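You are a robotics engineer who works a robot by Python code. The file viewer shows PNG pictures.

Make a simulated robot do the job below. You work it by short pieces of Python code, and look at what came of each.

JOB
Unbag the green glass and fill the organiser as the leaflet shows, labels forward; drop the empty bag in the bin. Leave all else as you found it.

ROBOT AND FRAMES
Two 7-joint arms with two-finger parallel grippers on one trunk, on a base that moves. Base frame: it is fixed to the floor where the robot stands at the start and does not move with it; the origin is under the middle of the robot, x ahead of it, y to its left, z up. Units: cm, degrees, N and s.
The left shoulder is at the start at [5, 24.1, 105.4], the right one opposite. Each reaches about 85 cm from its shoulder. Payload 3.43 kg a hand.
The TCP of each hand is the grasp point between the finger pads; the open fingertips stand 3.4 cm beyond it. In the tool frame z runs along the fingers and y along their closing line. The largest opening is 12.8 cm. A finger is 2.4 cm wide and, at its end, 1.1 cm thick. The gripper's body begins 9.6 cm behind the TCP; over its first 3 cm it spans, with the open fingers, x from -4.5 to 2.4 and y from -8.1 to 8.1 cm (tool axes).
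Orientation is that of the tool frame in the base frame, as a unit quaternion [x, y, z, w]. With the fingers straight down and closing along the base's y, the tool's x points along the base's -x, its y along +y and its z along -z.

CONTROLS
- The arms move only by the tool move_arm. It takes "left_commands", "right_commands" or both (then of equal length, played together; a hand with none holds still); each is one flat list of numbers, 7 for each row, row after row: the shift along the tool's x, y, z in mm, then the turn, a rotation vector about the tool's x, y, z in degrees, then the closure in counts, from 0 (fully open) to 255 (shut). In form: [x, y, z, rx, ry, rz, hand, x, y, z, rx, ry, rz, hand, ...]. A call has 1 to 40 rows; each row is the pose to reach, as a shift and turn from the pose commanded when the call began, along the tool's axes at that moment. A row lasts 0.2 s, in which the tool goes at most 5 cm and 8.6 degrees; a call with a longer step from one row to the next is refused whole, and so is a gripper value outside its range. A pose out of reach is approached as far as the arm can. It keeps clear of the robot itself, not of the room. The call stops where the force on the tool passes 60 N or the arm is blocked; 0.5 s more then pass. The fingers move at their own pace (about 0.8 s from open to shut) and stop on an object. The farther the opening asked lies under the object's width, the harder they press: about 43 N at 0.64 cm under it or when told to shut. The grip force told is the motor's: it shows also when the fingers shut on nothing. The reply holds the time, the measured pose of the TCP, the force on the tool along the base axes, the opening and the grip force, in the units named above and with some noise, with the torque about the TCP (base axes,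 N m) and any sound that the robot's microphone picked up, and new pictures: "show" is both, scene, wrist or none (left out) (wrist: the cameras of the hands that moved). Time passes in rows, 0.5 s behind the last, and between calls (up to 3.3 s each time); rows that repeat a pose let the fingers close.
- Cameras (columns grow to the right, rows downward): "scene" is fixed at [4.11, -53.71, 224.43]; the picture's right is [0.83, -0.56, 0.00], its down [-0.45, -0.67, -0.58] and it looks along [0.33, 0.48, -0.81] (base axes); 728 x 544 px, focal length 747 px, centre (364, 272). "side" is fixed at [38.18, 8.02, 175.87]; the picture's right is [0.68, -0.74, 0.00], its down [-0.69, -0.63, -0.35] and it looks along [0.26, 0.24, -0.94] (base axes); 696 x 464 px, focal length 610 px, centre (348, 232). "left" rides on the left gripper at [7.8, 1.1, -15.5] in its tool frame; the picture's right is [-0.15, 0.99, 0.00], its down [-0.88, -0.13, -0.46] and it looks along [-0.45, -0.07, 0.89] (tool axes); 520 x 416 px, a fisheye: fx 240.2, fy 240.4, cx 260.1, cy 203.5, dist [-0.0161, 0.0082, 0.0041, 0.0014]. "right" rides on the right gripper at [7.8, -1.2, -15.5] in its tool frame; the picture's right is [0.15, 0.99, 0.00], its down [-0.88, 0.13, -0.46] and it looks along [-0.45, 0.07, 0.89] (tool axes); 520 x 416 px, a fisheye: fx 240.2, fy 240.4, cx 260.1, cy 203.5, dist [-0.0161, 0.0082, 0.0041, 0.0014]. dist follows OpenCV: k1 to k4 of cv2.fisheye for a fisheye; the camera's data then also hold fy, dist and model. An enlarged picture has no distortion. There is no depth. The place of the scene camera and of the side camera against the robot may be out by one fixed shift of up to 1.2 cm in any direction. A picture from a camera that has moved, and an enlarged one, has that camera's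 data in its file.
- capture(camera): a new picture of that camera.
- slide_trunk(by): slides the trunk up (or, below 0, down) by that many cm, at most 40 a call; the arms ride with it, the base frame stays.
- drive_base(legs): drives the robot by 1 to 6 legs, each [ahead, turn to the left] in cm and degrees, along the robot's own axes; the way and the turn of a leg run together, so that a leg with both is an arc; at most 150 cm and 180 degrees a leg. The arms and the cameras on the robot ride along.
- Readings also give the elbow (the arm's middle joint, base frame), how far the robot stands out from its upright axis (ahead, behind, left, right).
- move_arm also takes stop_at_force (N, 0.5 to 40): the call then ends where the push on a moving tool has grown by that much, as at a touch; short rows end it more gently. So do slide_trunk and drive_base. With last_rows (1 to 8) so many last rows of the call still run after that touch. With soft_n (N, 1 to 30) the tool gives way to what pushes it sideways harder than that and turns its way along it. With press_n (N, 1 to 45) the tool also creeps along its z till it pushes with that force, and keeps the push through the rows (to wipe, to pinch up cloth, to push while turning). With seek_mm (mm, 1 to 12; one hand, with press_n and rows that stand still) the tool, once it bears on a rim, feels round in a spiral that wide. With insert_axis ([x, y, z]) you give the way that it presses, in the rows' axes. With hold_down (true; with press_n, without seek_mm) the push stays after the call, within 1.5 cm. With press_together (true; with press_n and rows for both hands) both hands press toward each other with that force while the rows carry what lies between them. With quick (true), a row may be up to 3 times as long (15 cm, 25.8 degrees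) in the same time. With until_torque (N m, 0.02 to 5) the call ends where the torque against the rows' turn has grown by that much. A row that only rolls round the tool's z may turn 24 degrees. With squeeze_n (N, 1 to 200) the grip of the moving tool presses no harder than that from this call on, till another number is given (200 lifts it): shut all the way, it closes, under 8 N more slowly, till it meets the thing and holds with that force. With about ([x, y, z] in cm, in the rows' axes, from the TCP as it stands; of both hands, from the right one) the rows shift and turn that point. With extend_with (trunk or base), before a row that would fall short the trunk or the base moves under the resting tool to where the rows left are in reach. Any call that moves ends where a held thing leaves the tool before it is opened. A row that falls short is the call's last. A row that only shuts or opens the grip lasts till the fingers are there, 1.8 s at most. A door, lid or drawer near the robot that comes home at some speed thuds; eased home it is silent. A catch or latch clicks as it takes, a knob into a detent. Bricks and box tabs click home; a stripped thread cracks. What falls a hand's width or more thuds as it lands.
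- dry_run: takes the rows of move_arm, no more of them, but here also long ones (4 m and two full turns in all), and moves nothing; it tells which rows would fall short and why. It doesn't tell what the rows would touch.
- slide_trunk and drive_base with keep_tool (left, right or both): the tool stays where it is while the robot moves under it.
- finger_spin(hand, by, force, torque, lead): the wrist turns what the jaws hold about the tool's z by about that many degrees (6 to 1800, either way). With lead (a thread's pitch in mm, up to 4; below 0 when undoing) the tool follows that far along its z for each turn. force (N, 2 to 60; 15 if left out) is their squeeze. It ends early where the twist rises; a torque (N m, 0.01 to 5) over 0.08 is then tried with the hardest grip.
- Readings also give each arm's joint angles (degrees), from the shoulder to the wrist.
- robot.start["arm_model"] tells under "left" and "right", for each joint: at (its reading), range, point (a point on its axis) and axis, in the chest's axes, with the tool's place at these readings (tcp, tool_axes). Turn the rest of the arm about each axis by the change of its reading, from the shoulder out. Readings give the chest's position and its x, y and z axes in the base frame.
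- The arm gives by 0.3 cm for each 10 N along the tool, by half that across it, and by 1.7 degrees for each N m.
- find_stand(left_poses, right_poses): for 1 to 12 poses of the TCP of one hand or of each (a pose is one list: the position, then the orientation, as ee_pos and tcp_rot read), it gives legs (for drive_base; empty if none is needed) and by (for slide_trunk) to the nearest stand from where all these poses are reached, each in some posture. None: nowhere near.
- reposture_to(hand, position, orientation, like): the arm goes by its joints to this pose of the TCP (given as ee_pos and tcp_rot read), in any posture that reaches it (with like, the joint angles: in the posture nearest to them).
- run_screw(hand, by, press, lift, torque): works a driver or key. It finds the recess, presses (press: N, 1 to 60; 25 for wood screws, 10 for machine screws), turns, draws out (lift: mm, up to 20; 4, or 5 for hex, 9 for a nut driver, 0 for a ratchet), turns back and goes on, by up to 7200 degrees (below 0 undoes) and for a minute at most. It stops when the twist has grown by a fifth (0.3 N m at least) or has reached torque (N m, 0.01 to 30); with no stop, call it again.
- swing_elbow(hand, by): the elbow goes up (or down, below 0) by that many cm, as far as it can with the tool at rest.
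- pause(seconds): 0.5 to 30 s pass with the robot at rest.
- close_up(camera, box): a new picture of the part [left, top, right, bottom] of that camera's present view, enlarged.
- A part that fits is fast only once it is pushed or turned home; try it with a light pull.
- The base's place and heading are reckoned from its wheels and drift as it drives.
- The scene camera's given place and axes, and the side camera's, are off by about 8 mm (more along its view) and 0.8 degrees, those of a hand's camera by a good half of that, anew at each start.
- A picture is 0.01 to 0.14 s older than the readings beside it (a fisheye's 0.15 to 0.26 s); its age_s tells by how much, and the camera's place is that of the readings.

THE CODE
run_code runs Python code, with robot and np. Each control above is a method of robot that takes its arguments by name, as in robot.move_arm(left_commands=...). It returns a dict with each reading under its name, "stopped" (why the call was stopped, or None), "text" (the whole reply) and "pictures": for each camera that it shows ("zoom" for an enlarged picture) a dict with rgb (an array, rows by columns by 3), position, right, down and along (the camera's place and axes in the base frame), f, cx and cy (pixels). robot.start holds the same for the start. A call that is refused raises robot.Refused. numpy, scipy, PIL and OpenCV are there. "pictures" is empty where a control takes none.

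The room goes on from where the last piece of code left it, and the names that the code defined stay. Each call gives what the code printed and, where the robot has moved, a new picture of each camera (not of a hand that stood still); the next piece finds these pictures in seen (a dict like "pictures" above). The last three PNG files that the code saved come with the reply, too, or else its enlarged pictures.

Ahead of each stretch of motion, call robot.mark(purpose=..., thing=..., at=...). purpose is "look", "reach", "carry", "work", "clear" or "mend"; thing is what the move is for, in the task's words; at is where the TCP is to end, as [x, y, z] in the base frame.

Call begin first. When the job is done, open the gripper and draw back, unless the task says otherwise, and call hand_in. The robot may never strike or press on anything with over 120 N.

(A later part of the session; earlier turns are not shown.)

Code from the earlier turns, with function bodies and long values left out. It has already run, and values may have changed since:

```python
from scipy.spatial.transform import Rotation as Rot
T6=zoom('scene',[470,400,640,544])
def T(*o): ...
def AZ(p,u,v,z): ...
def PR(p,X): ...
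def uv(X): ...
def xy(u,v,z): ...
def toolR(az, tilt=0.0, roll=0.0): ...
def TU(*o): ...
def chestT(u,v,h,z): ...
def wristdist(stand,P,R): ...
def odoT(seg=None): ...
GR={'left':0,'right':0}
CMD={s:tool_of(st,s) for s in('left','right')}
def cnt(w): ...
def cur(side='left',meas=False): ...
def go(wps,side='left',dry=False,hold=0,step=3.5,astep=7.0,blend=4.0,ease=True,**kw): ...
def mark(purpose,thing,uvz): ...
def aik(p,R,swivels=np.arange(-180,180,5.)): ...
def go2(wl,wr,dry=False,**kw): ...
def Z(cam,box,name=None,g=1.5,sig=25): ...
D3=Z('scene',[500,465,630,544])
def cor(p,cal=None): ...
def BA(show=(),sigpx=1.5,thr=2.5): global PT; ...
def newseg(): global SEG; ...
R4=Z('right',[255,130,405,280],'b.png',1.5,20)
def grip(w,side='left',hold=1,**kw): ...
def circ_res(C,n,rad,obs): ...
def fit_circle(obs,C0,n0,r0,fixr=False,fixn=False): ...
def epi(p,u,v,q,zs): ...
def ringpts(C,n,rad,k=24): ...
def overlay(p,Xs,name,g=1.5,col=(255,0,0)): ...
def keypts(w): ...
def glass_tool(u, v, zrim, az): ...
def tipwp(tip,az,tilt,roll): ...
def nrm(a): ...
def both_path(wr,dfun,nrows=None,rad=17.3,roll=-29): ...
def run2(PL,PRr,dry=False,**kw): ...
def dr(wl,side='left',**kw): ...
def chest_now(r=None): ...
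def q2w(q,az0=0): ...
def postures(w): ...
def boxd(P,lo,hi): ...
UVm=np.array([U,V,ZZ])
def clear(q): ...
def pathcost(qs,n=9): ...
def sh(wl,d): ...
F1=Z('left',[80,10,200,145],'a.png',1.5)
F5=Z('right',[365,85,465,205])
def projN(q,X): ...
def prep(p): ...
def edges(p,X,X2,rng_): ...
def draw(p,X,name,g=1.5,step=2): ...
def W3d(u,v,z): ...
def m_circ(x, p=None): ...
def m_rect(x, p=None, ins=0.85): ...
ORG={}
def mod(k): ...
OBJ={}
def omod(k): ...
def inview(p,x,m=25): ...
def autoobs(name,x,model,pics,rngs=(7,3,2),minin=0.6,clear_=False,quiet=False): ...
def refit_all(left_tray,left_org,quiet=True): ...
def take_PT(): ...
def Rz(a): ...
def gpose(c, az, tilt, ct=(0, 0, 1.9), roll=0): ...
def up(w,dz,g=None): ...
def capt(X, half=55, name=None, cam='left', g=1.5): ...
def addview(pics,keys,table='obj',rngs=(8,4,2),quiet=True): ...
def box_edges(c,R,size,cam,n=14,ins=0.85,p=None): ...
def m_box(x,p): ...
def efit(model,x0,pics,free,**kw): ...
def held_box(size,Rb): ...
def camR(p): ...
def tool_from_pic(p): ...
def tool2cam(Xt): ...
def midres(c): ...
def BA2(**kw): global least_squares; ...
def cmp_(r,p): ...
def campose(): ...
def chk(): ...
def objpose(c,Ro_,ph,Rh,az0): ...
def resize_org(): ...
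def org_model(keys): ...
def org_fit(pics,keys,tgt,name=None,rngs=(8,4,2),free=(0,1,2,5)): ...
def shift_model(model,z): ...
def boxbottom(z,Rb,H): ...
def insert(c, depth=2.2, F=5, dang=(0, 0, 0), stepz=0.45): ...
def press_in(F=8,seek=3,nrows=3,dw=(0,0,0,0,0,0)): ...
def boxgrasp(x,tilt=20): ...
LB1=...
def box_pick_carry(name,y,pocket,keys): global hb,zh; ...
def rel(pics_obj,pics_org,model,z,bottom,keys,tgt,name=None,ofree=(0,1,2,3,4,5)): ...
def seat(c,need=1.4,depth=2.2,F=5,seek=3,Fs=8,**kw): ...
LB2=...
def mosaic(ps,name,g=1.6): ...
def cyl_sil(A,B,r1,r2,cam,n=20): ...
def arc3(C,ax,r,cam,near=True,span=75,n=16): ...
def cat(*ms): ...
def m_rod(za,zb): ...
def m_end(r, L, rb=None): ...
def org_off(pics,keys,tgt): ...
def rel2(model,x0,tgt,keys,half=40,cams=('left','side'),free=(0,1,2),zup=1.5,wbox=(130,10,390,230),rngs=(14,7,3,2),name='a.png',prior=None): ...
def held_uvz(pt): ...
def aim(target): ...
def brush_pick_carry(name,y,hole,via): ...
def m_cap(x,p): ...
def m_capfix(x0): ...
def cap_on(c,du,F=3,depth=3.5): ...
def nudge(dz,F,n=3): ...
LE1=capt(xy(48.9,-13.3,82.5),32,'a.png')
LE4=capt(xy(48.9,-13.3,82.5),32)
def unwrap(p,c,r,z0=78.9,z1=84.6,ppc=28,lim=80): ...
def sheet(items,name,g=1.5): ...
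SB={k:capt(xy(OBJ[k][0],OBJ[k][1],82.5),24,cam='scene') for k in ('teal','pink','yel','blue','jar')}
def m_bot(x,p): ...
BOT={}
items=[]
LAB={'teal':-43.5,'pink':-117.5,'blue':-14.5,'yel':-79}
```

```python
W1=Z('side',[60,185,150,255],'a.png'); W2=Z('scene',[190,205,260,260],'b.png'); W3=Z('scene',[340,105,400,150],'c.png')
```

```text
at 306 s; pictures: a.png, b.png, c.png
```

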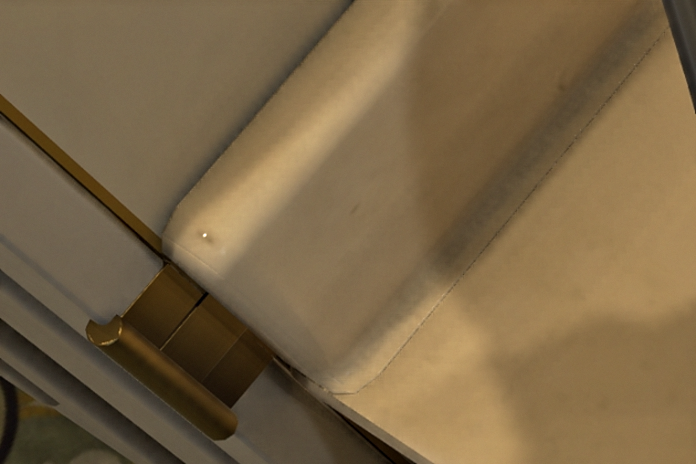

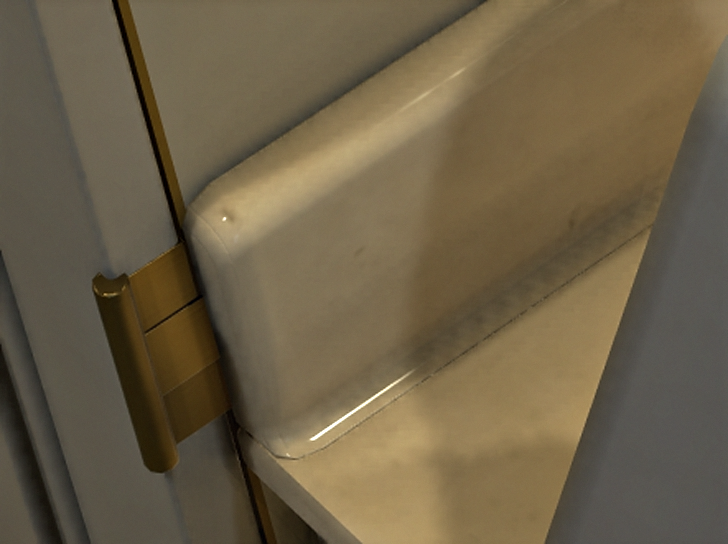

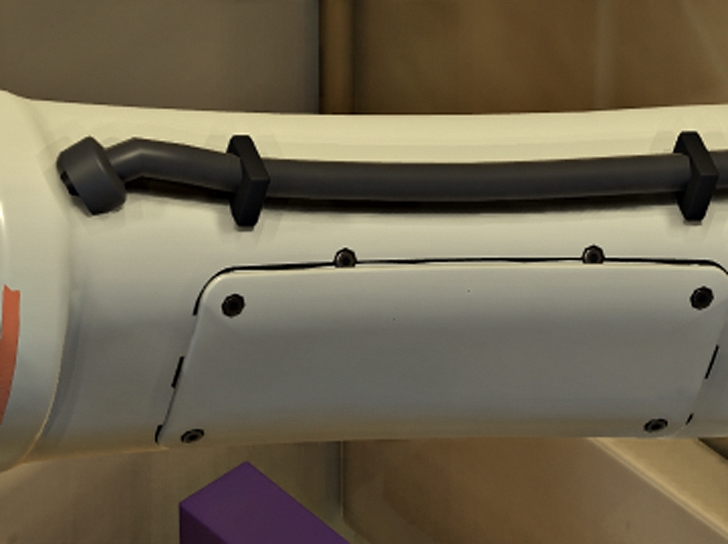

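```python
print(TU((W1,205,236),(W2,226,217)),TU((W1,177,208),(W2,210,181)),TU((W1,352,393),(W2,296,459)))
print([uv(AZ(W1,*a,78.1)).round(1) for a in [(400,348),(660,38)]],[uv(AZ(W2,*a,78.1)).round(1) for a in [(340,438),(648,230)]])
def boxpts(x,y,z,d=0.8):
    g=[np.linspace(a,b,max(2,int(np.ceil((b-a)/d))+1)) for a,b in (x,y,z)]; P=np.stack(np.meshgrid(*g,indexing='ij'),-1).reshape(-1,3)
    on=np.zeros(len(P),bool)
    for i,(a,b) in enumerate((x,y,z)): on|=np.isclose(P[:,i],a)|np.isclose(P[:,i],b)
    return P[on]
_a=np.linspace(0,2*np.pi,20,endpoint=False)
HB=np.vstack([boxpts((-4.5,2.4),(-7.2,7.2),(-12.6,-9.6),1.2),boxpts((-4,3),(-7.2,7.2),(-16,-12.6),1.5),boxpts((-5.7,-3),(-3,3),(-17,-11),1.5),boxpts((5.5,10.6),(-1.6,3.8),(-18.5,-13),1.3)]+[np.c_[5.5*np.cos(_a),5.5*np.sin(_a),np.full(20,z)] for z in (-18,-21,-24,-27,-30)])
def handpts(w):
    F=[]
    for s in (-1,1):
        a=boxpts((-1.2,1.2),(w/2,w/2+1.1),(-0.6,3.4),0.5); b=boxpts((-1.3,1.3),(w/2,w/2+1.75),(-9.6,-0.6),0.8); F+=[a*[1,s,1],b*[1,s,1]]
    return np.vstack(F+[HB])
def sd_cyl(P,u,v,r,z0,z1):
    a=np.hypot(P[:,0]-u,P[:,1]-v)-r; b=np.maximum(P[:,2]-z1,z0-P[:,2]); return np.where((a<0)&(b<0),np.maximum(a,b),np.hypot(np.maximum(a,0),np.maximum(b,0)))
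def sd_box(P,u,v,az,L,W_,z0,z1):
    c,s=np.cos(np.radians(az)),np.sin(np.radians(az)); a=(P[:,0]-u)*c+(P[:,1]-v)*s; b=-(P[:,0]-u)*s+(P[:,1]-v)*c
    q=np.c_[np.abs(a)-L/2,np.abs(b)-W_/2,np.maximum(P[:,2]-z1,z0-P[:,2])]; return np.linalg.norm(np.maximum(q,0),axis=1)+np.minimum(q.max(1),0)
def bottle_obs(u,v,z0): return [('c',u,v,1.4,z0,z0+5.8),('c',u,v,1.05,z0,z0+7.7)]
OBS={'wall':[('b',70,69,0,100,20,0,200)],'splash':[('b',70,67,0,100,20,0,87)],'pillar':[('b',108,50,0,20,30,0,200),('b',106.3,50,0,20,32,0,87)],
 'boxes':[('b',89.6,v_,90,4.9,2.0,78,85.15) for v_ in (51.16,45.17,39.18)],
 'brushes':[('c',89.8,33.6,1.2,91.8,95.4),('c',89.8,33.55,0.6,80,92),('c',89.75,28.75,1.2,91.8,95.4),('c',89.75,28.7,0.6,80,92)],
 'comb':[('b',85.55,33.5,90,2.6,0.5,80,91.2)],'tube':[('b',85.54,28.7,90,2.7,0.6,80,87.3),('c',85.54,28.7,0.9,80,84)],
 'org':[('b',82.6,40.65,0,19,30,70,80.4)],'counter':[('b',75,0,0,60,150,70,78.1)],'tray':[('b',58,-26,0,24,51,70,78.75)],
 'glass':[('c',66.1,19.1,4.25,78,88.05)],'rack':[('b',64.4,-13.5,90,21,2.6,78,80.4)],
 'jar':[('c',51.45,-37.6,2.3,78,83.95)],'lid':[('c',63.5,-33.6,2.3,78,79.6),('c',63.5,-33.6,0.9,78,81)],'soap':[('b',60,-48,22,5.6,3.7,78,80.6)],'dish':[('b',54.6,-5.4,28,8,5.6,78,80.8)],'coaster':[('c',56.5,-18.95,2.9,78,79.65)]}
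for k in ('teal','pink','yel','blue'): OBS[k]=bottle_obs(OBJ[k][0],OBJ[k][1],78.75)
def clear(w,gw,skip=(),extra=None,obs=None):
    obs=OBS if obs is None else obs
    P=handpts(gw) if extra is None else np.vstack([handpts(gw),extra])
    P=(xy(*w[:3])+P@toolR(*w[3:6]).T)@UVm.T; best=(99,'')
    for k,L in obs.items():
        if k in skip: continue
        for o in L:
            d=(sd_cyl(P,*o[1:]) if o[0]=='c' else sd_box(P,*o[1:])).min()
            if d<best[0]: best=(round(float(d),2),k)
    return best
ST=(22.7,-3.55,-37.4,118.2)
def reach(w,st=None):
    c,Rc=chestT(*(ST if st is None else st)); R=toolR(*w[3:6]); o=aik(Rc.T@(xy(*w[:3])-c),Rc.T@R,swivels=np.arange(20,151,10.))
    o=[(s,q) for s,q,e in o if q[5]<0]
    d=wristdist(ST if st is None else st,xy(*w[:3]),R)
    if not o: return round(d,1),0,None
    s,q=min(o,key=lambda a:abs(a[0]-100)); return round(d,1),len(o),q.round(0).astype(int).tolist()
print(reach(list(cur())))
HOLE={'teal':'b1','pink':'b2','blue':'b3','yel':'b4'}
def bot_poses(k,azp,t,hz=4.6):
    # azp: tool az at the hole; hz: grip point's height over the bottle's foot
    h=ORG[HOLE[k]]; D=180-LAB[k]
    return gpose((OBJ[k][0],OBJ[k][1],78.75+hz),azp-D,t),gpose((h[0],h[1],78.6+hz),azp,t)
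obs=dict(OBS)
for k in ('teal','pink','blue','yel'):
    print(k)
    for t in (0,-10,10,-18,18,-26,26):
        for azp in range(-180,180,15):
            a,b=bot_poses(k,azp,t); cb=clear(b,3.4,(k,),obs=obs)
            if cb[0]<0.3: continue
            ca=clear(a,4.0,(k,),obs=obs)
            if ca[0]<0.3: continue
            ra=reach(a)
            if not ra[1]: continue
            rb=reach(b); rb2=reach(up(b,5)); ra2=reach(up(a,5))
            if rb[1] and rb2[1] and ra2[1]: print('  t',t,'azp',azp,'pick az %.0f'%a[3],ca,cb,ra,rb)
        if k in('teal','blue'): break
    h=ORG[HOLE[k]]; obs[k]=bottle_obs(h[0],h[1],78.6)
```

```text
(array([44.83, 56.22, 85.37]), [0.04, 0.04]) (array([44.94, 56.81, 86.12]), [0.04, 0.04]) (array([44.29, 54.74, 77.63]), [0.01, 0.01])
[array([45.9, 54.3, 78.1]), array([56.2, 54.5, 78.1])] [array([45.3, 54.2, 78.1]), array([55.1, 54.4, 78.1])]
(np.float64(47.6), 13, [87, 98, -100, 85, 91, -77, -66])
teal
  t 0 azp 75 pick az -148 (2.1, 'jar') (0.82, 'wall') (np.float64(52.9), 14, [87, -2, -104, 68, 92, -76, -42]) (np.float64(59.0), 20, [-56, 80, 44, 38, 96, -78, 52])
  t 0 azp 90 pick az -134 (1.33, 'jar') (1.08, 'boxes') (np.float64(52.9), 14, [87, -2, -104, 68, 92, -76, -27]) (np.float64(59.0), 20, [-56, 80, 44, 38, 96, -78, 67])
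  t 0 azp 105 pick az -118 (0.74, 'jar') (0.82, 'wall') (np.float64(52.9), 14, [87, -2, -104, 68, 92, -76, -12]) (np.float64(59.0), 20, [-56, 80, 44, 38, 96, -78, 82])
pink
blue
  t 0 azp -135 pick az -330 (3.1, 'tray') (0.55, 'pink') (np.float64(28.5), 3, [70, 30, -93, 132, 69, -92, 170]) (np.float64(53.5), 19, [103, 105, -117, 65, 93, -76, -137])
  t 0 azp -120 pick az -314 (3.1, 'tray') (0.98, 'boxes') (np.float64(28.5), 6, [90, 26, -112, 132, 75, -74, -169]) (np.float64(53.5), 19, [103, 105, -117, 65, 93, -76, -122])
  t 0 azp -105 pick az -300 (3.1, 'tray') (0.93, 'boxes') (np.float64(28.5), 10, [90, 26, -112, 132, 75, -74, -154]) (np.float64(53.5), 19, [103, 105, -117, 65, 93, -76, -107])
  t 0 azp -90 pick az -284 (3.1, 'tray') (1.11, 'boxes') (np.float64(28.5), 10, [90, 26, -112, 132, 75, -74, -139]) (np.float64(53.5), 19, [103, 105, -117, 65, 93, -76, -92])
  t 0 azp -75 pick az -270 (2.56, 'dish') (0.93, 'boxes') (np.float64(28.5), 10, [90, 26, -112, 132, 75, -74, -124]) (np.float64(53.5), 19, [103, 105, -117, 65, 93, -76, -77])
  t 0 azp -60 pick az -254 (2.04, 'dish') (0.95, 'boxes') (np.float64(28.5), 10, [90, 26, -112, 132, 75, -74, -109]) (np.float64(53.5), 19, [103, 105, -117, 65, 93, -76, -62])
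  t 0 azp -45 pick az -240 (2.0, 'dish') (0.52, 'pink') (np.float64(28.5), 10, [90, 26, -112, 132, 75, -74, -94]) (np.float64(53.5), 19, [103, 105, -117, 65, 93, -76, -47])
  t 0 azp 45 pick az -150 (3.1, 'tray') (0.55, 'pink') (np.float64(28.5), 10, [90, 26, -112, 132, 75, -74, -4]) (np.float64(53.5), 19, [103, 105, -117, 65, 93, -76, 43])
  t 0 azp 60 pick az -134 (3.1, 'tray') (0.98, 'boxes') (np.float64(28.5), 10, [90, 26, -112, 132, 75, -74, 11]) (np.float64(53.5), 19, [103, 105, -117, 65, 93, -76, 58])
  t 0 azp 75 pick az -120 (3.1, 'tray') (0.93, 'boxes') (np.float64(28.5), 10, [90, 26, -112, 132, 75, -74, 26]) (np.float64(53.5), 19, [103, 105, -117, 65, 93, -76, 73])
  t 0 azp 90 pick az -104 (3.1, 'tray') (1.11, 'boxes') (np.float64(28.5), 10, [90, 26, -112, 132, 75, -74, 41]) (np.float64(53.5), 19, [103, 105, -117, 65, 93, -76, 88])
  t 0 azp 105 pick az -90 (2.56, 'dish') (0.93, 'boxes') (np.float64(28.5), 10, [90, 26, -112, 132, 75, -74, 56]) (np.float64(53.5), 19, [103, 105, -117, 65, 93, -76, 103])
  t 0 azp 120 pick az -74 (2.04, 'dish') (0.95, 'boxes') (np.float64(28.5), 10, [90, 26, -112, 132, 75, -74, 71]) (np.float64(53.5), 19, [103, 105, -117, 65, 93, -76, 118])
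  t 0 azp 135 pick az -60 (2.0, 'dish') (0.52, 'pink') (np.float64(28.5), 10, [90, 26, -112, 132, 75, -74, 86]) (np.float64(53.5), 19, [103, 105, -117, 65, 93, -76, 133])
yel
  t 10 azp 105 pick az -154 (1.87, 'jar') (0.73, 'boxes') (np.float64(58.3), 8, [84, -18, -104, 43, 104, -72, -59]) (np.float64(50.1), 18, [105, 102, -119, 77, 81, -80, 121])
  t 10 azp 120 pick az -139 (2.17, 'jar') (0.66, 'boxes') (np.float64(57.2), 10, [85, -15, -104, 49, 101, -69, -40]) (np.float64(51.2), 17, [109, 100, -123, 74, 84, -82, 133])
at 306 s; pictures: none, as the robot has not moved
```

```python
OBS['wall']=[('b',70,67.2,0,100,20,0,200)]; OBS['splash']=[('b',70,65.5,0,100,20,0,86.5)]
a,b=bot_poses('teal',90,10,4.3); print(np.round(a,1),np.round(b,1),clear(a,4.2,('teal',)),clear(b,3.4,('teal',)),reach(a),reach(b))
w=list(cur()); hov=up(a,6.0)
wl=[[w[0]-0.1,w[1],w[2]+5,-90,0,0,cnt(1.9)],[80,21,97,-92,0,0,cnt(1.9)],[61,-28,97,-130,9,0,cnt(4.2)],up(hov,2.5),hov]
if dr(wl,blend=2.5):
    mark('clear','tube',wl[0]); r=grip(1.9,hold=2)
    mark('reach','teal bottle',a); r=go(wl,blend=2.5)
    p=capt(xy(57.6,-36.9,83),42); x,e,i=efit(m_bot,np.array([57.5,-36.95,78.75,0,0,1.4]),[p],[0,1],rngs=(24,12,4,2),name='a.png'); print(x,e,i)
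    q=capt(xy(88,45,86),110,'b.png',cam='side'); chk()
```

```text
[  57.8  -36.6   84.9 -133.5   10.     0. ] [84.2 51.6 84.8 90.  10.   0. ] (1.07, 'jar') (0.81, 'org') (np.float64(51.1), 14, [87, 6, -104, 74, 96, -66, -29]) (np.float64(56.2), 19, [112, 104, -125, 54, 84, -74, 81])
25 every row is in reach
t 306.9 stop None pose [ 85.53  28.47  87.71 -90.13  -0.18   0.15] F [-0.4, 0.3, 0.3] M [-0.04, -0.01, 0.03] w 1.96 gf 0.1
   q [67.2, 97.9, -83.3, 84.8, 94.7, -74.7, -66.1] elbow [ 58.62  38.31 119.13] chest [23.13, -0.28, 118.06]
    ["left joints allow a turn about the tool's z of: [100.0, -230.0]", 'stops so far: 1']
t 312.6 stop None pose [ 5.8020e+01 -3.6460e+01  9.0810e+01 -1.3329e+02  1.0010e+01 -9.0000e-02] F [0.3, 0.4, 0.1] M [0.03, 0.01, 0.03] w 4.16 gf 0.1
   q [77.1, 7.7, -79.4, 76.6, 80.3, -86.7, -28.6] elbow [ 66.98  -3.91 111.84] chest [22.96, -0.17, 118.2]
    ["left joints allow a turn about the tool's z of: [140.0, -200.0]", 'stops so far: 1']
[ 57.12122558 -37.0661423   78.75         0.           0.
   1.4       ] 0.41 0.64
cam-derived [  57.99  -36.57   90.79 -133.45    9.98   -0.  ] minus cmd [ 0.21  0.06 -0.13  0.05 -0.02 -0.  ]
at 313 s; pictures: scene, left, side, a.png, b.png
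```

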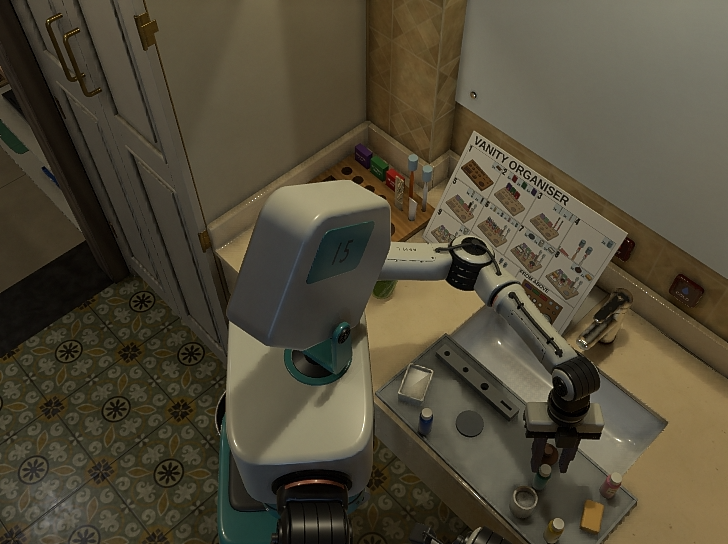

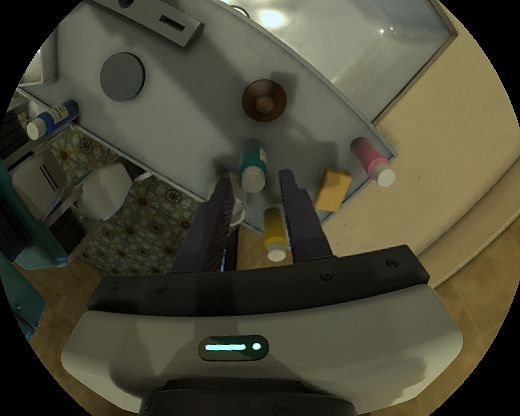

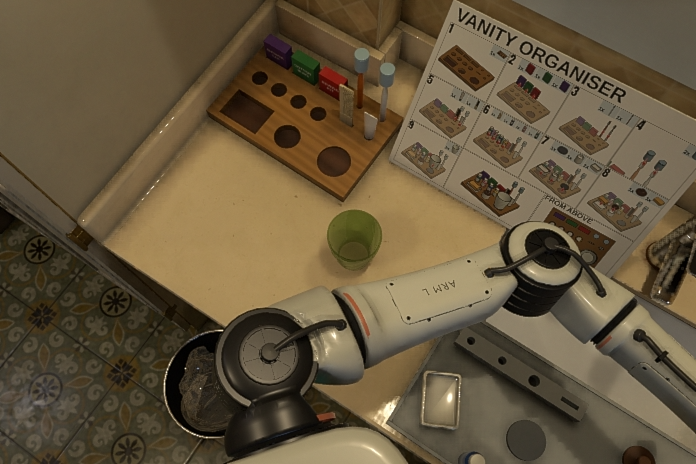

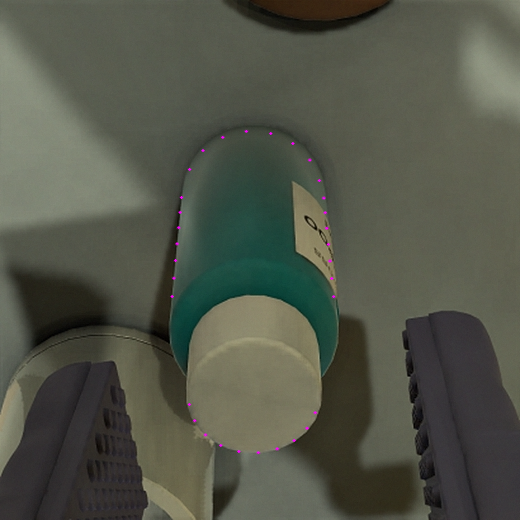

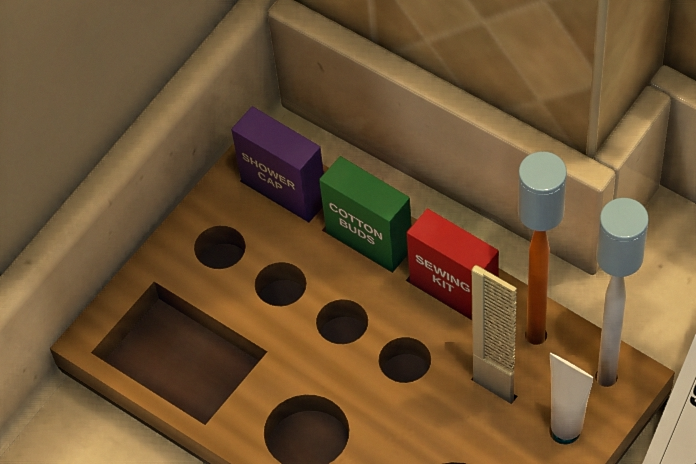

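```python
print('wall',[uv(AZ(q,*a_,86.1)).round(1) for a_ in [(0,272),(120,135),(240,5)]],'foot',[uv(AZ(q,*a_,78.1)).round(1) for a_ in [(0,400),(45,352)]],'org',uv(AZ(q,51,350,80.4)).round(1))
items=[('teal',unwrap(p,x,1.4,lim=85))]; LF={'teal':p}; xt=x.copy()
for k in ('pink','yel'):
    P_=capt(xy(OBJ[k][0],OBJ[k][1],82.5),30); LF[k]=P_
    x_,e,i=efit(m_bot,np.array([OBJ[k][0]-0.4,OBJ[k][1]-0.2,78.75,0,0,1.4]),[P_],[0,1],rngs=(24,12,4,2)); print(k,x_.round(2),e,i); items.append((k,unwrap(P_,x_,1.4,lim=85)))
sheet(items,'a.png')
LF['soap']=capt(xy(60,-48,80),30,'b.png'); LF['lid']=capt(xy(63.3,-33.7,80),30,'c.png')
```

```text
wall [array([73.5, 57.8, 86.1]), array([84.2, 58. , 86.1]), array([95.2, 57.9, 86.1])] foot [array([69.9, 57.2, 78.1]), array([73.8, 57.1, 78.1])] org [73.3 55.6 80.4]
pink [ 65.96 -47.21  78.75   0.     0.     1.4 ] 0.39 0.58
yel [ 50.84 -45.41  78.75   0.     0.     1.4 ] 0.57 0.48
at 313 s; pictures: a.png, b.png, c.png
```

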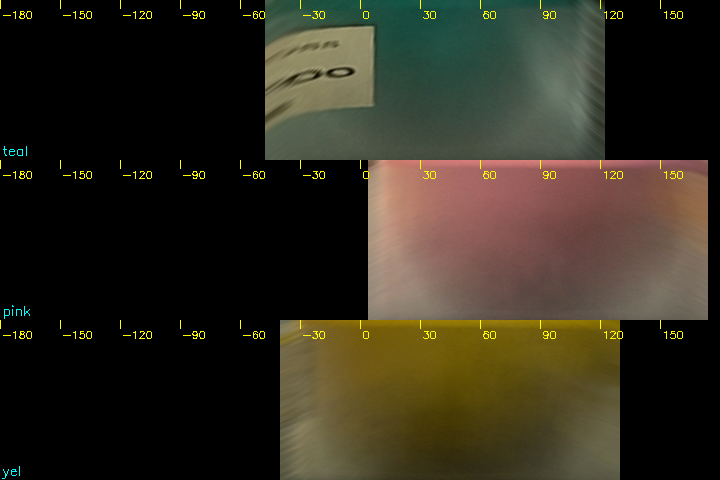

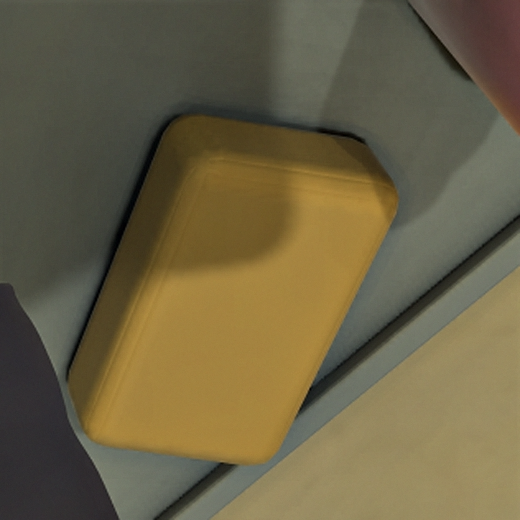

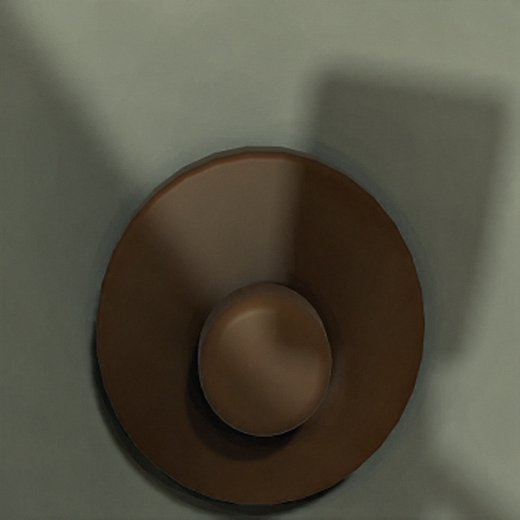

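```python
OBS['wall']=[('b',70,67.7,0,100,20,0,200)]; OBS['splash']=[('b',70,66,0,100,20,0,86.5)]
LAB['teal']=-47.5
def bot_grip(k,c,azk,t,hz=4.3):
    g=aim(gpose((c[0],c[1],78.75+hz),azk,t))
    r=go([g+[GR['left']]],step=2.6); r=grip(0,squeeze_n=35)
    P_,R_=campose(); ph=R_.T@(xy(c[0],c[1],78.75)-P_); ph[1]=0; print('foot in tool',ph.round(2)); return ph
ph=bot_grip('teal',xt[:2]+[0.05,0],90-(180-LAB['teal']),10)
t=ORG['b1']; hov=gpose((t[0],t[1]-0.15,t[2]+0.6),90,10,ct=ph); g=list(cur())
wl=[up(g,10),[66,-10,99,-70,5,0],[77,38,99,70,9,0],up(hov,5),hov]
if dr(wl,blend=3,astep=8.3):
    mark('carry','teal bottle',up(hov,-2.4)); r=go(wl,blend=3,astep=8.3)
```

```text
cmd-cam [-0.21 -0.06  0.13 -0.05  0.02  0.  ]
t 314.0 stop None pose [  57.28  -36.88   84.9  -137.54    9.96    0.16] F [0.6, -0.7, 0.2] M [0.02, 0.03, -0.01] w 4.16 gf 0.1
   q [71.9, 5.7, -82.2, 72.4, 76.9, -81.9, -34.7] elbow [ 65.42  -4.67 108.99] chest [22.96, -0.18, 118.2]
    ["left joints allow a turn about the tool's z of: [130.0, -210.0]", 'stops so far: 1']
t 315.0 stop None pose [  57.35  -36.91   85.05 -137.54    9.96    0.16] F [-1.2, -0.1, 0.6] M [-0.01, -0.01, 0.03] w 2.62 gf 34.3
   q [72.0, 5.7, -82.2, 72.5, 76.9, -82.0, -34.7] elbow [ 65.9   -4.46 108.91] chest [22.96, -0.17, 118.2]
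    ["left joints allow a turn about the tool's z of: [130.0, -210.0]", 'stops so far: 1']
foot in tool [0.94 0.   6.12]
37 left hand would fall short: row 27, 28, 29, 30, 31, 32, 33, 34, 35, 36, 37 (row 27: joint 7 at its end (1 is at the shoulder); short by 0.9 cm and 108.0 degrees; another posture of the arm reaches the last pose
at 315 s; pictures: scene, left, side
```

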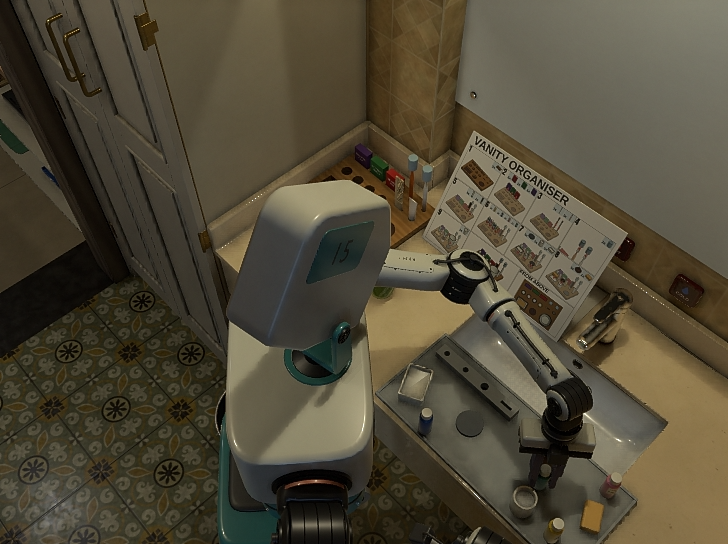

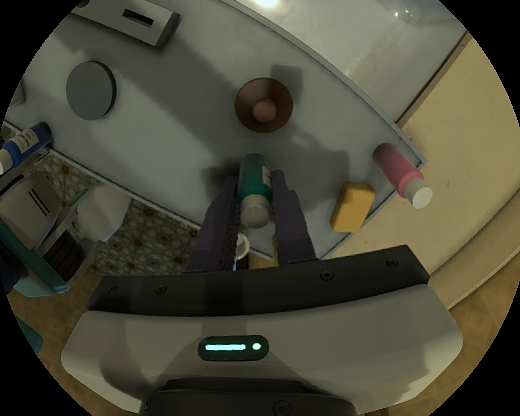

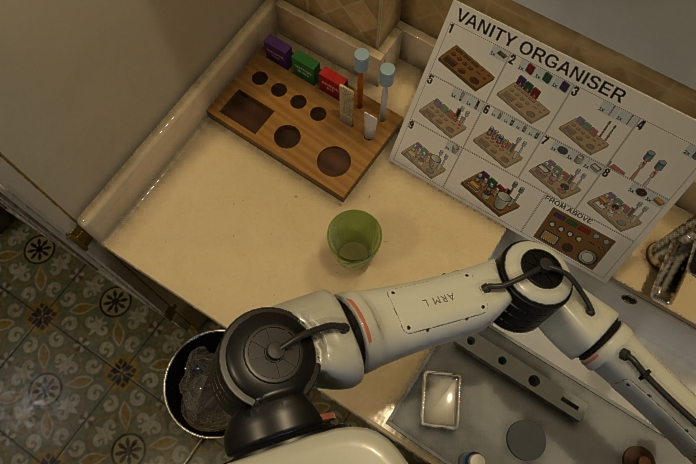

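```python
def rows_of(path,side='left'):
    p0,R0=CMD[side]; Ro,to=odoT(); out=[]; prev=np.zeros(3)
    for w in path:
        p=Ro.T@(xy(*w[:3])-to); R=Ro.T@toolR(*w[3:6]); rv=np.degrees(Rot.from_matrix(R0.T@R).as_rotvec()); n=np.linalg.norm(rv)
        if n>1e-6:
            alt=rv*(1-360/n)
            if np.linalg.norm(alt-prev)<np.linalg.norm(rv-prev): rv=alt
        prev=rv; out+=list(R0.T@(p-p0)*10)+list(rv)+[float(np.clip(round(w[6]),0,255))]
    return [round(float(x),3) for x in out],(p,R)
g=list(cur())
wl=[[g[0],g[1],g[2]+9,g[3]+8,10,0],[66,-10,99,-60,10,0],[77,38,99,65,10,0],[hov[0],hov[1],hov[2]+5,88,10,0],hov]
if dr(wl,blend=3,astep=8.0):
    mark('carry','teal bottle',up(hov,-2.4)); r=go(wl,blend=3,astep=8.0)
    x0=np.array(held_uvz(ph)+[0,0]); print(x0)
    c,x=rel2(m_end(1.4,2.0,1.33),x0,'b1',['b2','b3','b4','dish','jar'],half=38,wbox=(130,10,400,260),cams=('left','side','scene'))
```

```text
36 every row is in reach
t 322.6 stop None pose [84.45 51.82 87.14 90.08 10.25  0.1 ] F [0.4, -0.3, -0.1] M [0.03, -0.02, -0.01] w 2.62 gf 34.0
   q [68.6, 101.4, -95.1, 54.4, 98.8, -69.6, 80.8] elbow [ 56.88  39.91 119.14] chest [23.06, -0.22, 117.82]
    ["left joints allow a turn about the tool's z of: [250.0, -90.0]", 'stops so far: 1']
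[84.33555966 51.85830574 81.01781285  0.          0.        ]
left offset [-0.17  0.08  0.  ] 0.29 1.0
side offset [0.02 0.01 0.  ] 0.22 0.8
scene offset [-0.01  0.01  0.  ] 0.25 0.56
end [84.48 51.75 80.83  0.    0.  ] 0.51 0.62 => correction [-0.26  0.16 -0.43]
at 323 s; pictures: scene, left, side, a.png
```

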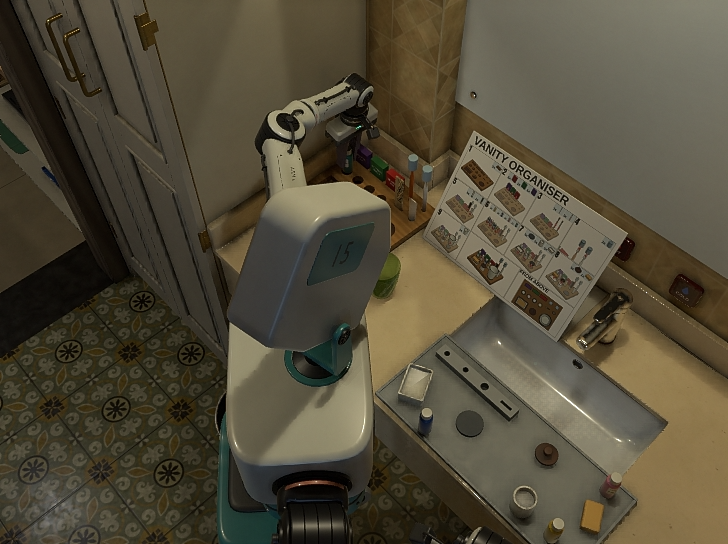

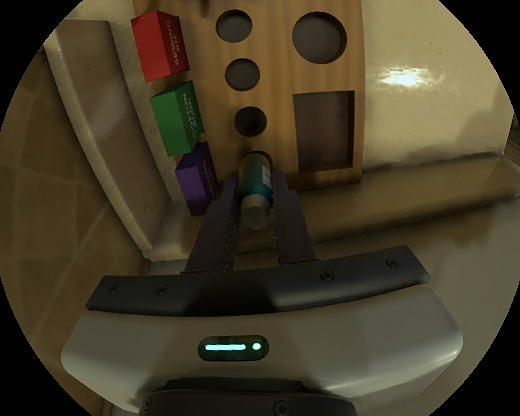

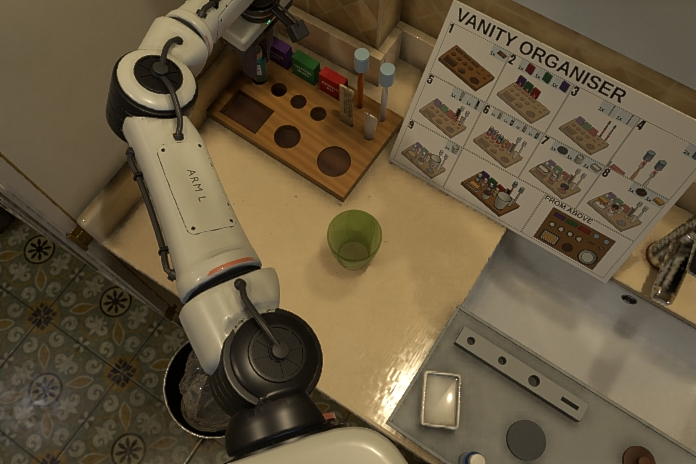

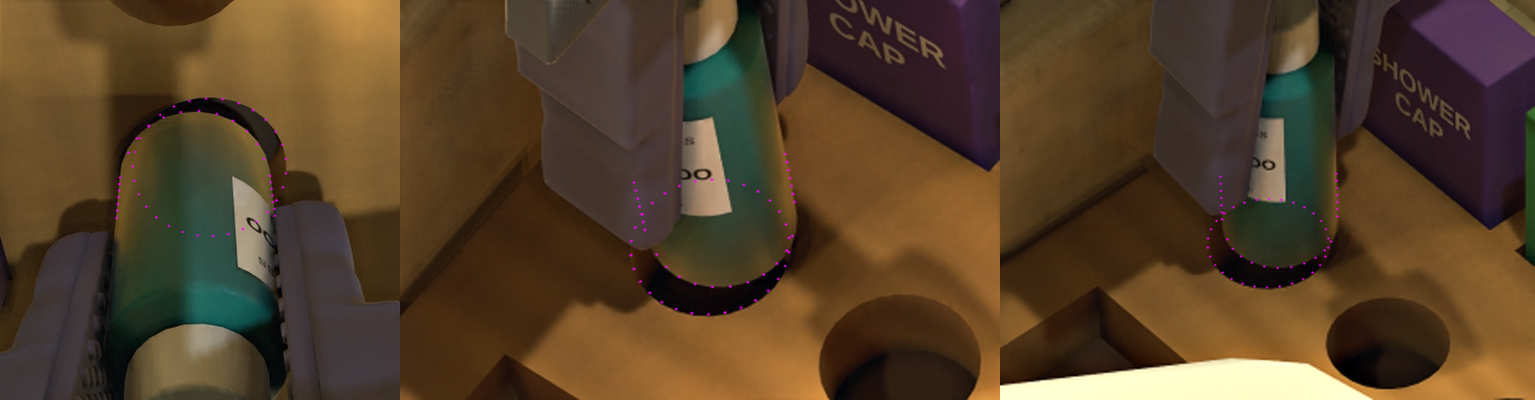

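```python
def label_check(x,name='b.png',cams=('side','scene','left')):
    items=[]; X=xy(x[0],x[1],x[2]+3.5)
    for cam in cams:
        P_=capt(X,{'side':30,'scene':24,'left':42}[cam],cam=cam)
        xx=np.array(x[:2])
        if cam=='left':
            xx,e,i=efit(m_bot,np.r_[np.array(held_uvz(ph)),0,0,1.4],[P_],[0,1,3,4],rngs=(20,10,4,2),prior=[2,2,1,1]); print('left fit',xx.round(2),e,i)
        items.append((cam,np.roll(unwrap(P_,xx,1.4,z0=x[2]+0.2,z1=x[2]+5.8,lim=85),0,axis=1)))
    sheet(items,name,g=2.0)
label_check(x)
```

```text
left fit [8.430e+01 5.175e+01 8.102e+01 6.000e-02 2.100e-01 1.400e+00] 0.42 0.67
at 323 s; pictures: b.png
```

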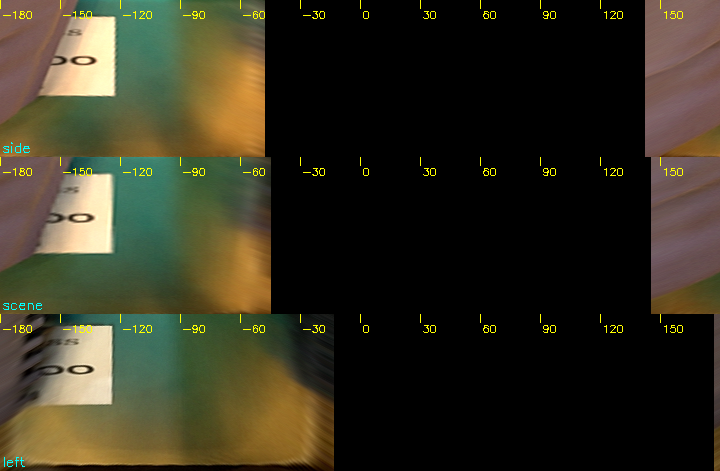

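```python
d=seat(c,need=1.4,depth=2.3,F=4,seek=2,Fs=7)
ps=capt(xy(t[0],t[1],83),40,'b.png',cam='side')
```

```text
resync; dev 0.51 cm 0.1 deg
t 325.1 stop stopped in row 9 (left hand): the force on the tool changed by as much as was asked; the commanded pose now lies on the row's line, as far along as the tool got pose [8.414e+01 5.200e+01 8.487e+01 9.008e+01 1.008e+01 9.000e-02] F [0.4, 0.4, 0.6] M [-0.01, -0.02, -0.03] w 2.62 gf 34.2
   q [67.6, 100.1, -99.8, 53.5, 102.6, -65.2, 80.3] elbow [ 57.49  39.28 118.78] chest [23.05, -0.23, 117.81]
    ["left joints allow a turn about the tool's z of: [250.0, -90.0]", 'stops so far: 1', "stopped in row 9 (left hand): the force on the tool changed by as much as was asked; the commanded pose now lies on the row's line, as far along as the tool got"]
below the rim by 1.94
depth 1.94
at 325 s; pictures: scene, left, side, b.png
```

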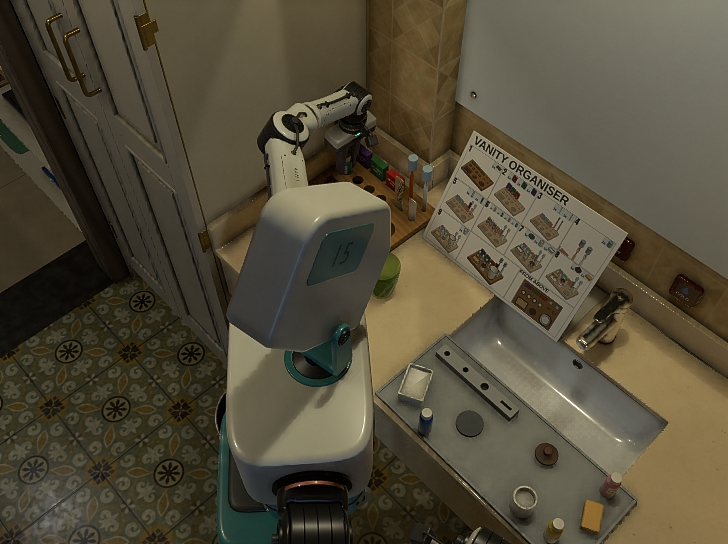

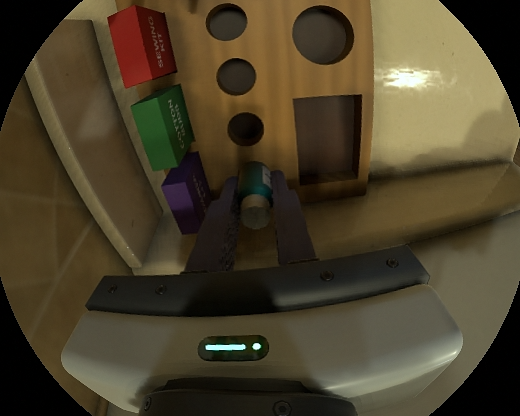

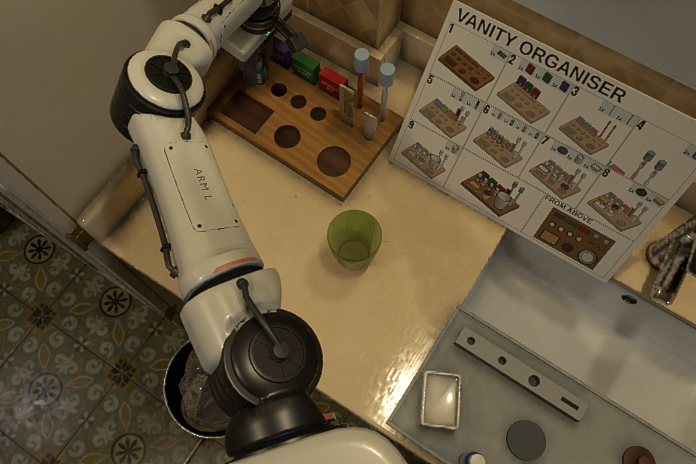

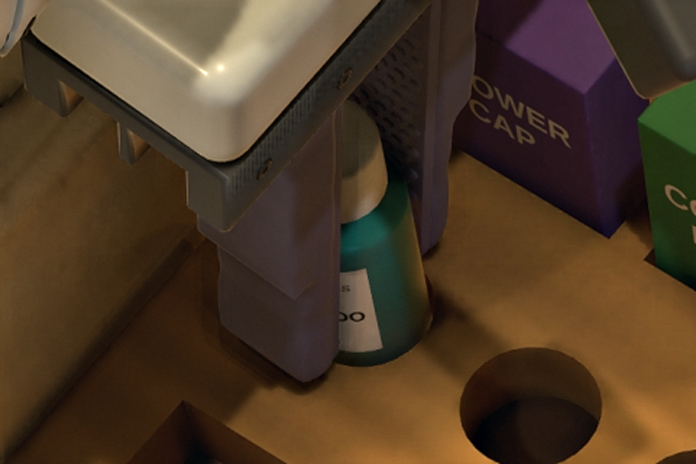

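```python
h=ORG['b1']; OBS['teal']=bottle_obs(h[0],h[1],78.6)
ST=(22.75,-3.55,-37.4,117.9)
for t_ in (18,22,26,30,34):
    for az in (-110,-100,-90,-80,-70):
        a=gpose((66.1,-47.05,78.75+4.3),az,t_); ra=reach(a); ru=reach(up(a,5.5))
        if ra[1] and ru[1]: print(t_,az,clear(a,4.2,('pink',)),ra,ru[:2])
for t_ in (-8,-12,-16):
  for azp in (-90,-75,-60):
    a,b=bot_poses('pink',azp,t_,4.3); print(t_,azp,clear(b,3.4,('pink',)),clear(up(b,6),3.4,('pink',)),reach(b))
```

```text
18 -110 (1.16, 'soap') (np.float64(59.9), 13, [83, -10, -104, 30, 108, -63, -36]) (np.float64(59.2), 13)
18 -100 (1.01, 'soap') (np.float64(59.0), 13, [83, -7, -104, 38, 102, -60, -20]) (np.float64(58.3), 13)
18 -90 (0.82, 'soap') (np.float64(58.3), 13, [84, -6, -104, 42, 97, -59, -4]) (np.float64(57.6), 14)
18 -80 (0.69, 'soap') (np.float64(57.9), 13, [84, -6, -104, 45, 92, -59, 10]) (np.float64(57.1), 14)
18 -70 (0.65, 'soap') (np.float64(57.7), 13, [84, -7, -104, 46, 88, -60, 24]) (np.float64(56.9), 14)
22 -110 (1.14, 'soap') (np.float64(58.9), 13, [83, -5, -104, 38, 108, -58, -34]) (np.float64(58.1), 13)
22 -100 (0.96, 'soap') (np.float64(57.8), 13, [83, -3, -104, 45, 101, -55, -17]) (np.float64(57.0), 13)
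22 -90 (0.76, 'soap') (np.float64(57.0), 13, [84, -2, -104, 50, 94, -53, 0]) (np.float64(56.1), 14)
22 -80 (0.64, 'soap') (np.float64(56.4), 13, [84, -2, -104, 53, 88, -54, 15]) (np.float64(55.6), 14)
22 -70 (0.61, 'soap') (np.float64(56.1), 13, [84, -3, -104, 54, 82, -56, 30]) (np.float64(55.3), 14)
26 -110 (1.13, 'soap') (np.float64(58.1), 13, [83, -1, -104, 44, 109, -53, -34]) (np.float64(57.2), 13)
26 -100 (0.92, 'soap') (np.float64(56.7), 13, [83, 1, -104, 51, 100, -49, -15]) (np.float64(55.8), 13)
26 -90 (0.7, 'soap') (np.float64(55.7), 13, [84, 2, -104, 56, 91, -48, 3]) (np.float64(54.8), 14)
26 -80 (0.6, 'soap') (np.float64(55.0), 13, [84, 1, -105, 59, 83, -49, 20]) (np.float64(54.1), 14)
26 -70 (0.58, 'soap') (np.float64(54.7), 13, [84, 0, -105, 61, 77, -52, 36]) (np.float64(53.8), 14)
30 -110 (1.09, 'soap') (np.float64(57.3), 13, [82, 2, -104, 49, 111, -48, -35]) (np.float64(56.3), 13)
30 -100 (0.85, 'soap') (np.float64(55.7), 13, [83, 5, -104, 56, 100, -44, -14]) (np.float64(54.7), 13)
30 -90 (0.65, 'soap') (np.float64(54.5), 13, [83, 5, -105, 61, 88, -43, 6]) (np.float64(53.5), 13)
30 -80 (0.57, 'soap') (np.float64(53.7), 13, [83, 4, -105, 65, 78, -45, 25]) (np.float64(52.7), 14)
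30 -70 (0.55, 'soap') (np.float64(53.4), 13, [84, 3, -106, 66, 70, -49, 42]) (np.float64(52.3), 14)
34 -110 (1.05, 'soap') (np.float64(56.6), 12, [82, 5, -104, 52, 113, -43, -37]) (np.float64(55.5), 12)
34 -100 (0.79, 'soap') (np.float64(54.8), 13, [82, 7, -105, 60, 99, -39, -14]) (np.float64(53.7), 13)
34 -90 (0.62, 'soap') (np.float64(53.5), 13, [83, 8, -105, 66, 84, -38, 9]) (np.float64(52.3), 13)
34 -80 (0.55, 'soap') (np.float64(52.5), 13, [83, 7, -106, 69, 72, -41, 31]) (np.float64(51.4), 14)
34 -70 (0.54, 'soap') (np.float64(52.1), 13, [83, 5, -106, 70, 63, -46, 48]) (np.float64(51.0), 14)
-8 -90 (0.85, 'org') (1.77, 'wall') (np.float64(54.0), 19, [105, 105, -118, 63, 85, -76, -91])
-8 -75 (0.64, 'boxes') (1.07, 'wall') (np.float64(54.8), 19, [108, 103, -122, 60, 85, -78, -78])
-8 -60 (0.62, 'boxes') (1.0, 'wall') (np.float64(55.7), 20, [113, 101, -126, 56, 86, -80, -65])
-12 -90 (0.78, 'org') (2.58, 'boxes') (np.float64(53.1), 19, [105, 105, -119, 67, 80, -76, -87])
-12 -75 (0.6, 'boxes') (2.19, 'wall') (np.float64(54.3), 19, [110, 102, -123, 62, 81, -79, -74])
-12 -60 (0.52, 'boxes') (1.87, 'teal') (np.float64(55.6), 20, [-62, 80, 48, 57, 83, -81, -62])
-16 -90 (0.73, 'org') (2.54, 'boxes') (np.float64(52.2), 19, [106, 105, -120, 70, 75, -76, -82])
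-16 -75 (0.56, 'boxes') (2.24, 'teal') (np.float64(53.8), 20, [113, 102, -127, 64, 77, -80, -71])
-16 -60 (0.44, 'boxes') (1.9, 'teal') (np.float64(55.6), 16, [-54, 82, 40, 57, 79, -83, -60])
at 325 s; pictures: none, as the robot has not moved
```

```python
w=list(cur()); a=gpose((66.05,-47.15,78.75+4.6),-100,22); hov=up(a,5.7)
wl=[[w[0],w[1]-0.3,w[2]+6.5,90,10,0,cnt(3.5)],[78,38,97,65,10,0,cnt(3.5)],[66,-10,98,-40,12,0,cnt(4.2)],[66,-40,95.5,-95,21,0],hov]
if dr(wl,blend=3,astep=8.0):
    mark('clear','teal bottle',wl[0]); r=grip(3.5,hold=2)
    mark('reach','pink bottle',a); r=go(wl,blend=3,astep=8.0)
    p=capt(xy(66.05,-47.15,83),42); x,e,i=efit(m_bot,np.array([66.05,-47.15,78.75,0,0,1.4]),[p],[0,1],rngs=(24,12,4,2),name='a.png'); print(x,e,i)
    q=capt(xy(86,45,84),80,'b.png',cam='side'); chk()
    LF['jar']=capt(xy(51.2,-37.8,81.5),40,'c.png')
```

```text
34 every row is in reach
t 326.0 stop None pose [ 8.413e+01  5.200e+01  8.487e+01  9.006e+01  1.010e+01 -8.000e-02] F [-0.1, 0.4, -0.1] M [-0.02, 0.02, 0.01] w 3.54 gf 0.0
   q [67.6, 100.1, -99.8, 53.5, 102.6, -65.2, 80.3] elbow [ 57.49  39.28 118.78] chest [23.06, -0.22, 117.81]
    ["left joints allow a turn about the tool's z of: [250.0, -90.0]", 'stops so far: 1']
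t 333.3 stop None pose [ 66.3  -46.39  91.11 -99.74  22.1    0.3 ] F [0.1, 0.3, -0.6] M [0.02, -0.02, 0.0] w 4.24 gf 0.0
   q [76.9, -1.6, -72.3, 48.7, 74.2, -73.1, -15.4] elbow [ 63.79  -8.13 111.48] chest [23.05, -0.23, 117.78]
    ["left joints allow a turn about the tool's z of: [150.0, -190.0]", 'stops so far: 1']
[ 66.01797521 -47.32222148  78.75         0.           0.
   1.4       ] 0.46 0.58
cam-derived [ 66.43 -46.52  91.14 -99.79  22.06   0.31] minus cmd [ 0.26 -0.07  0.32  0.21  0.06  0.31]
at 333 s; pictures: scene, left, side, a.png, b.png, c.png
```

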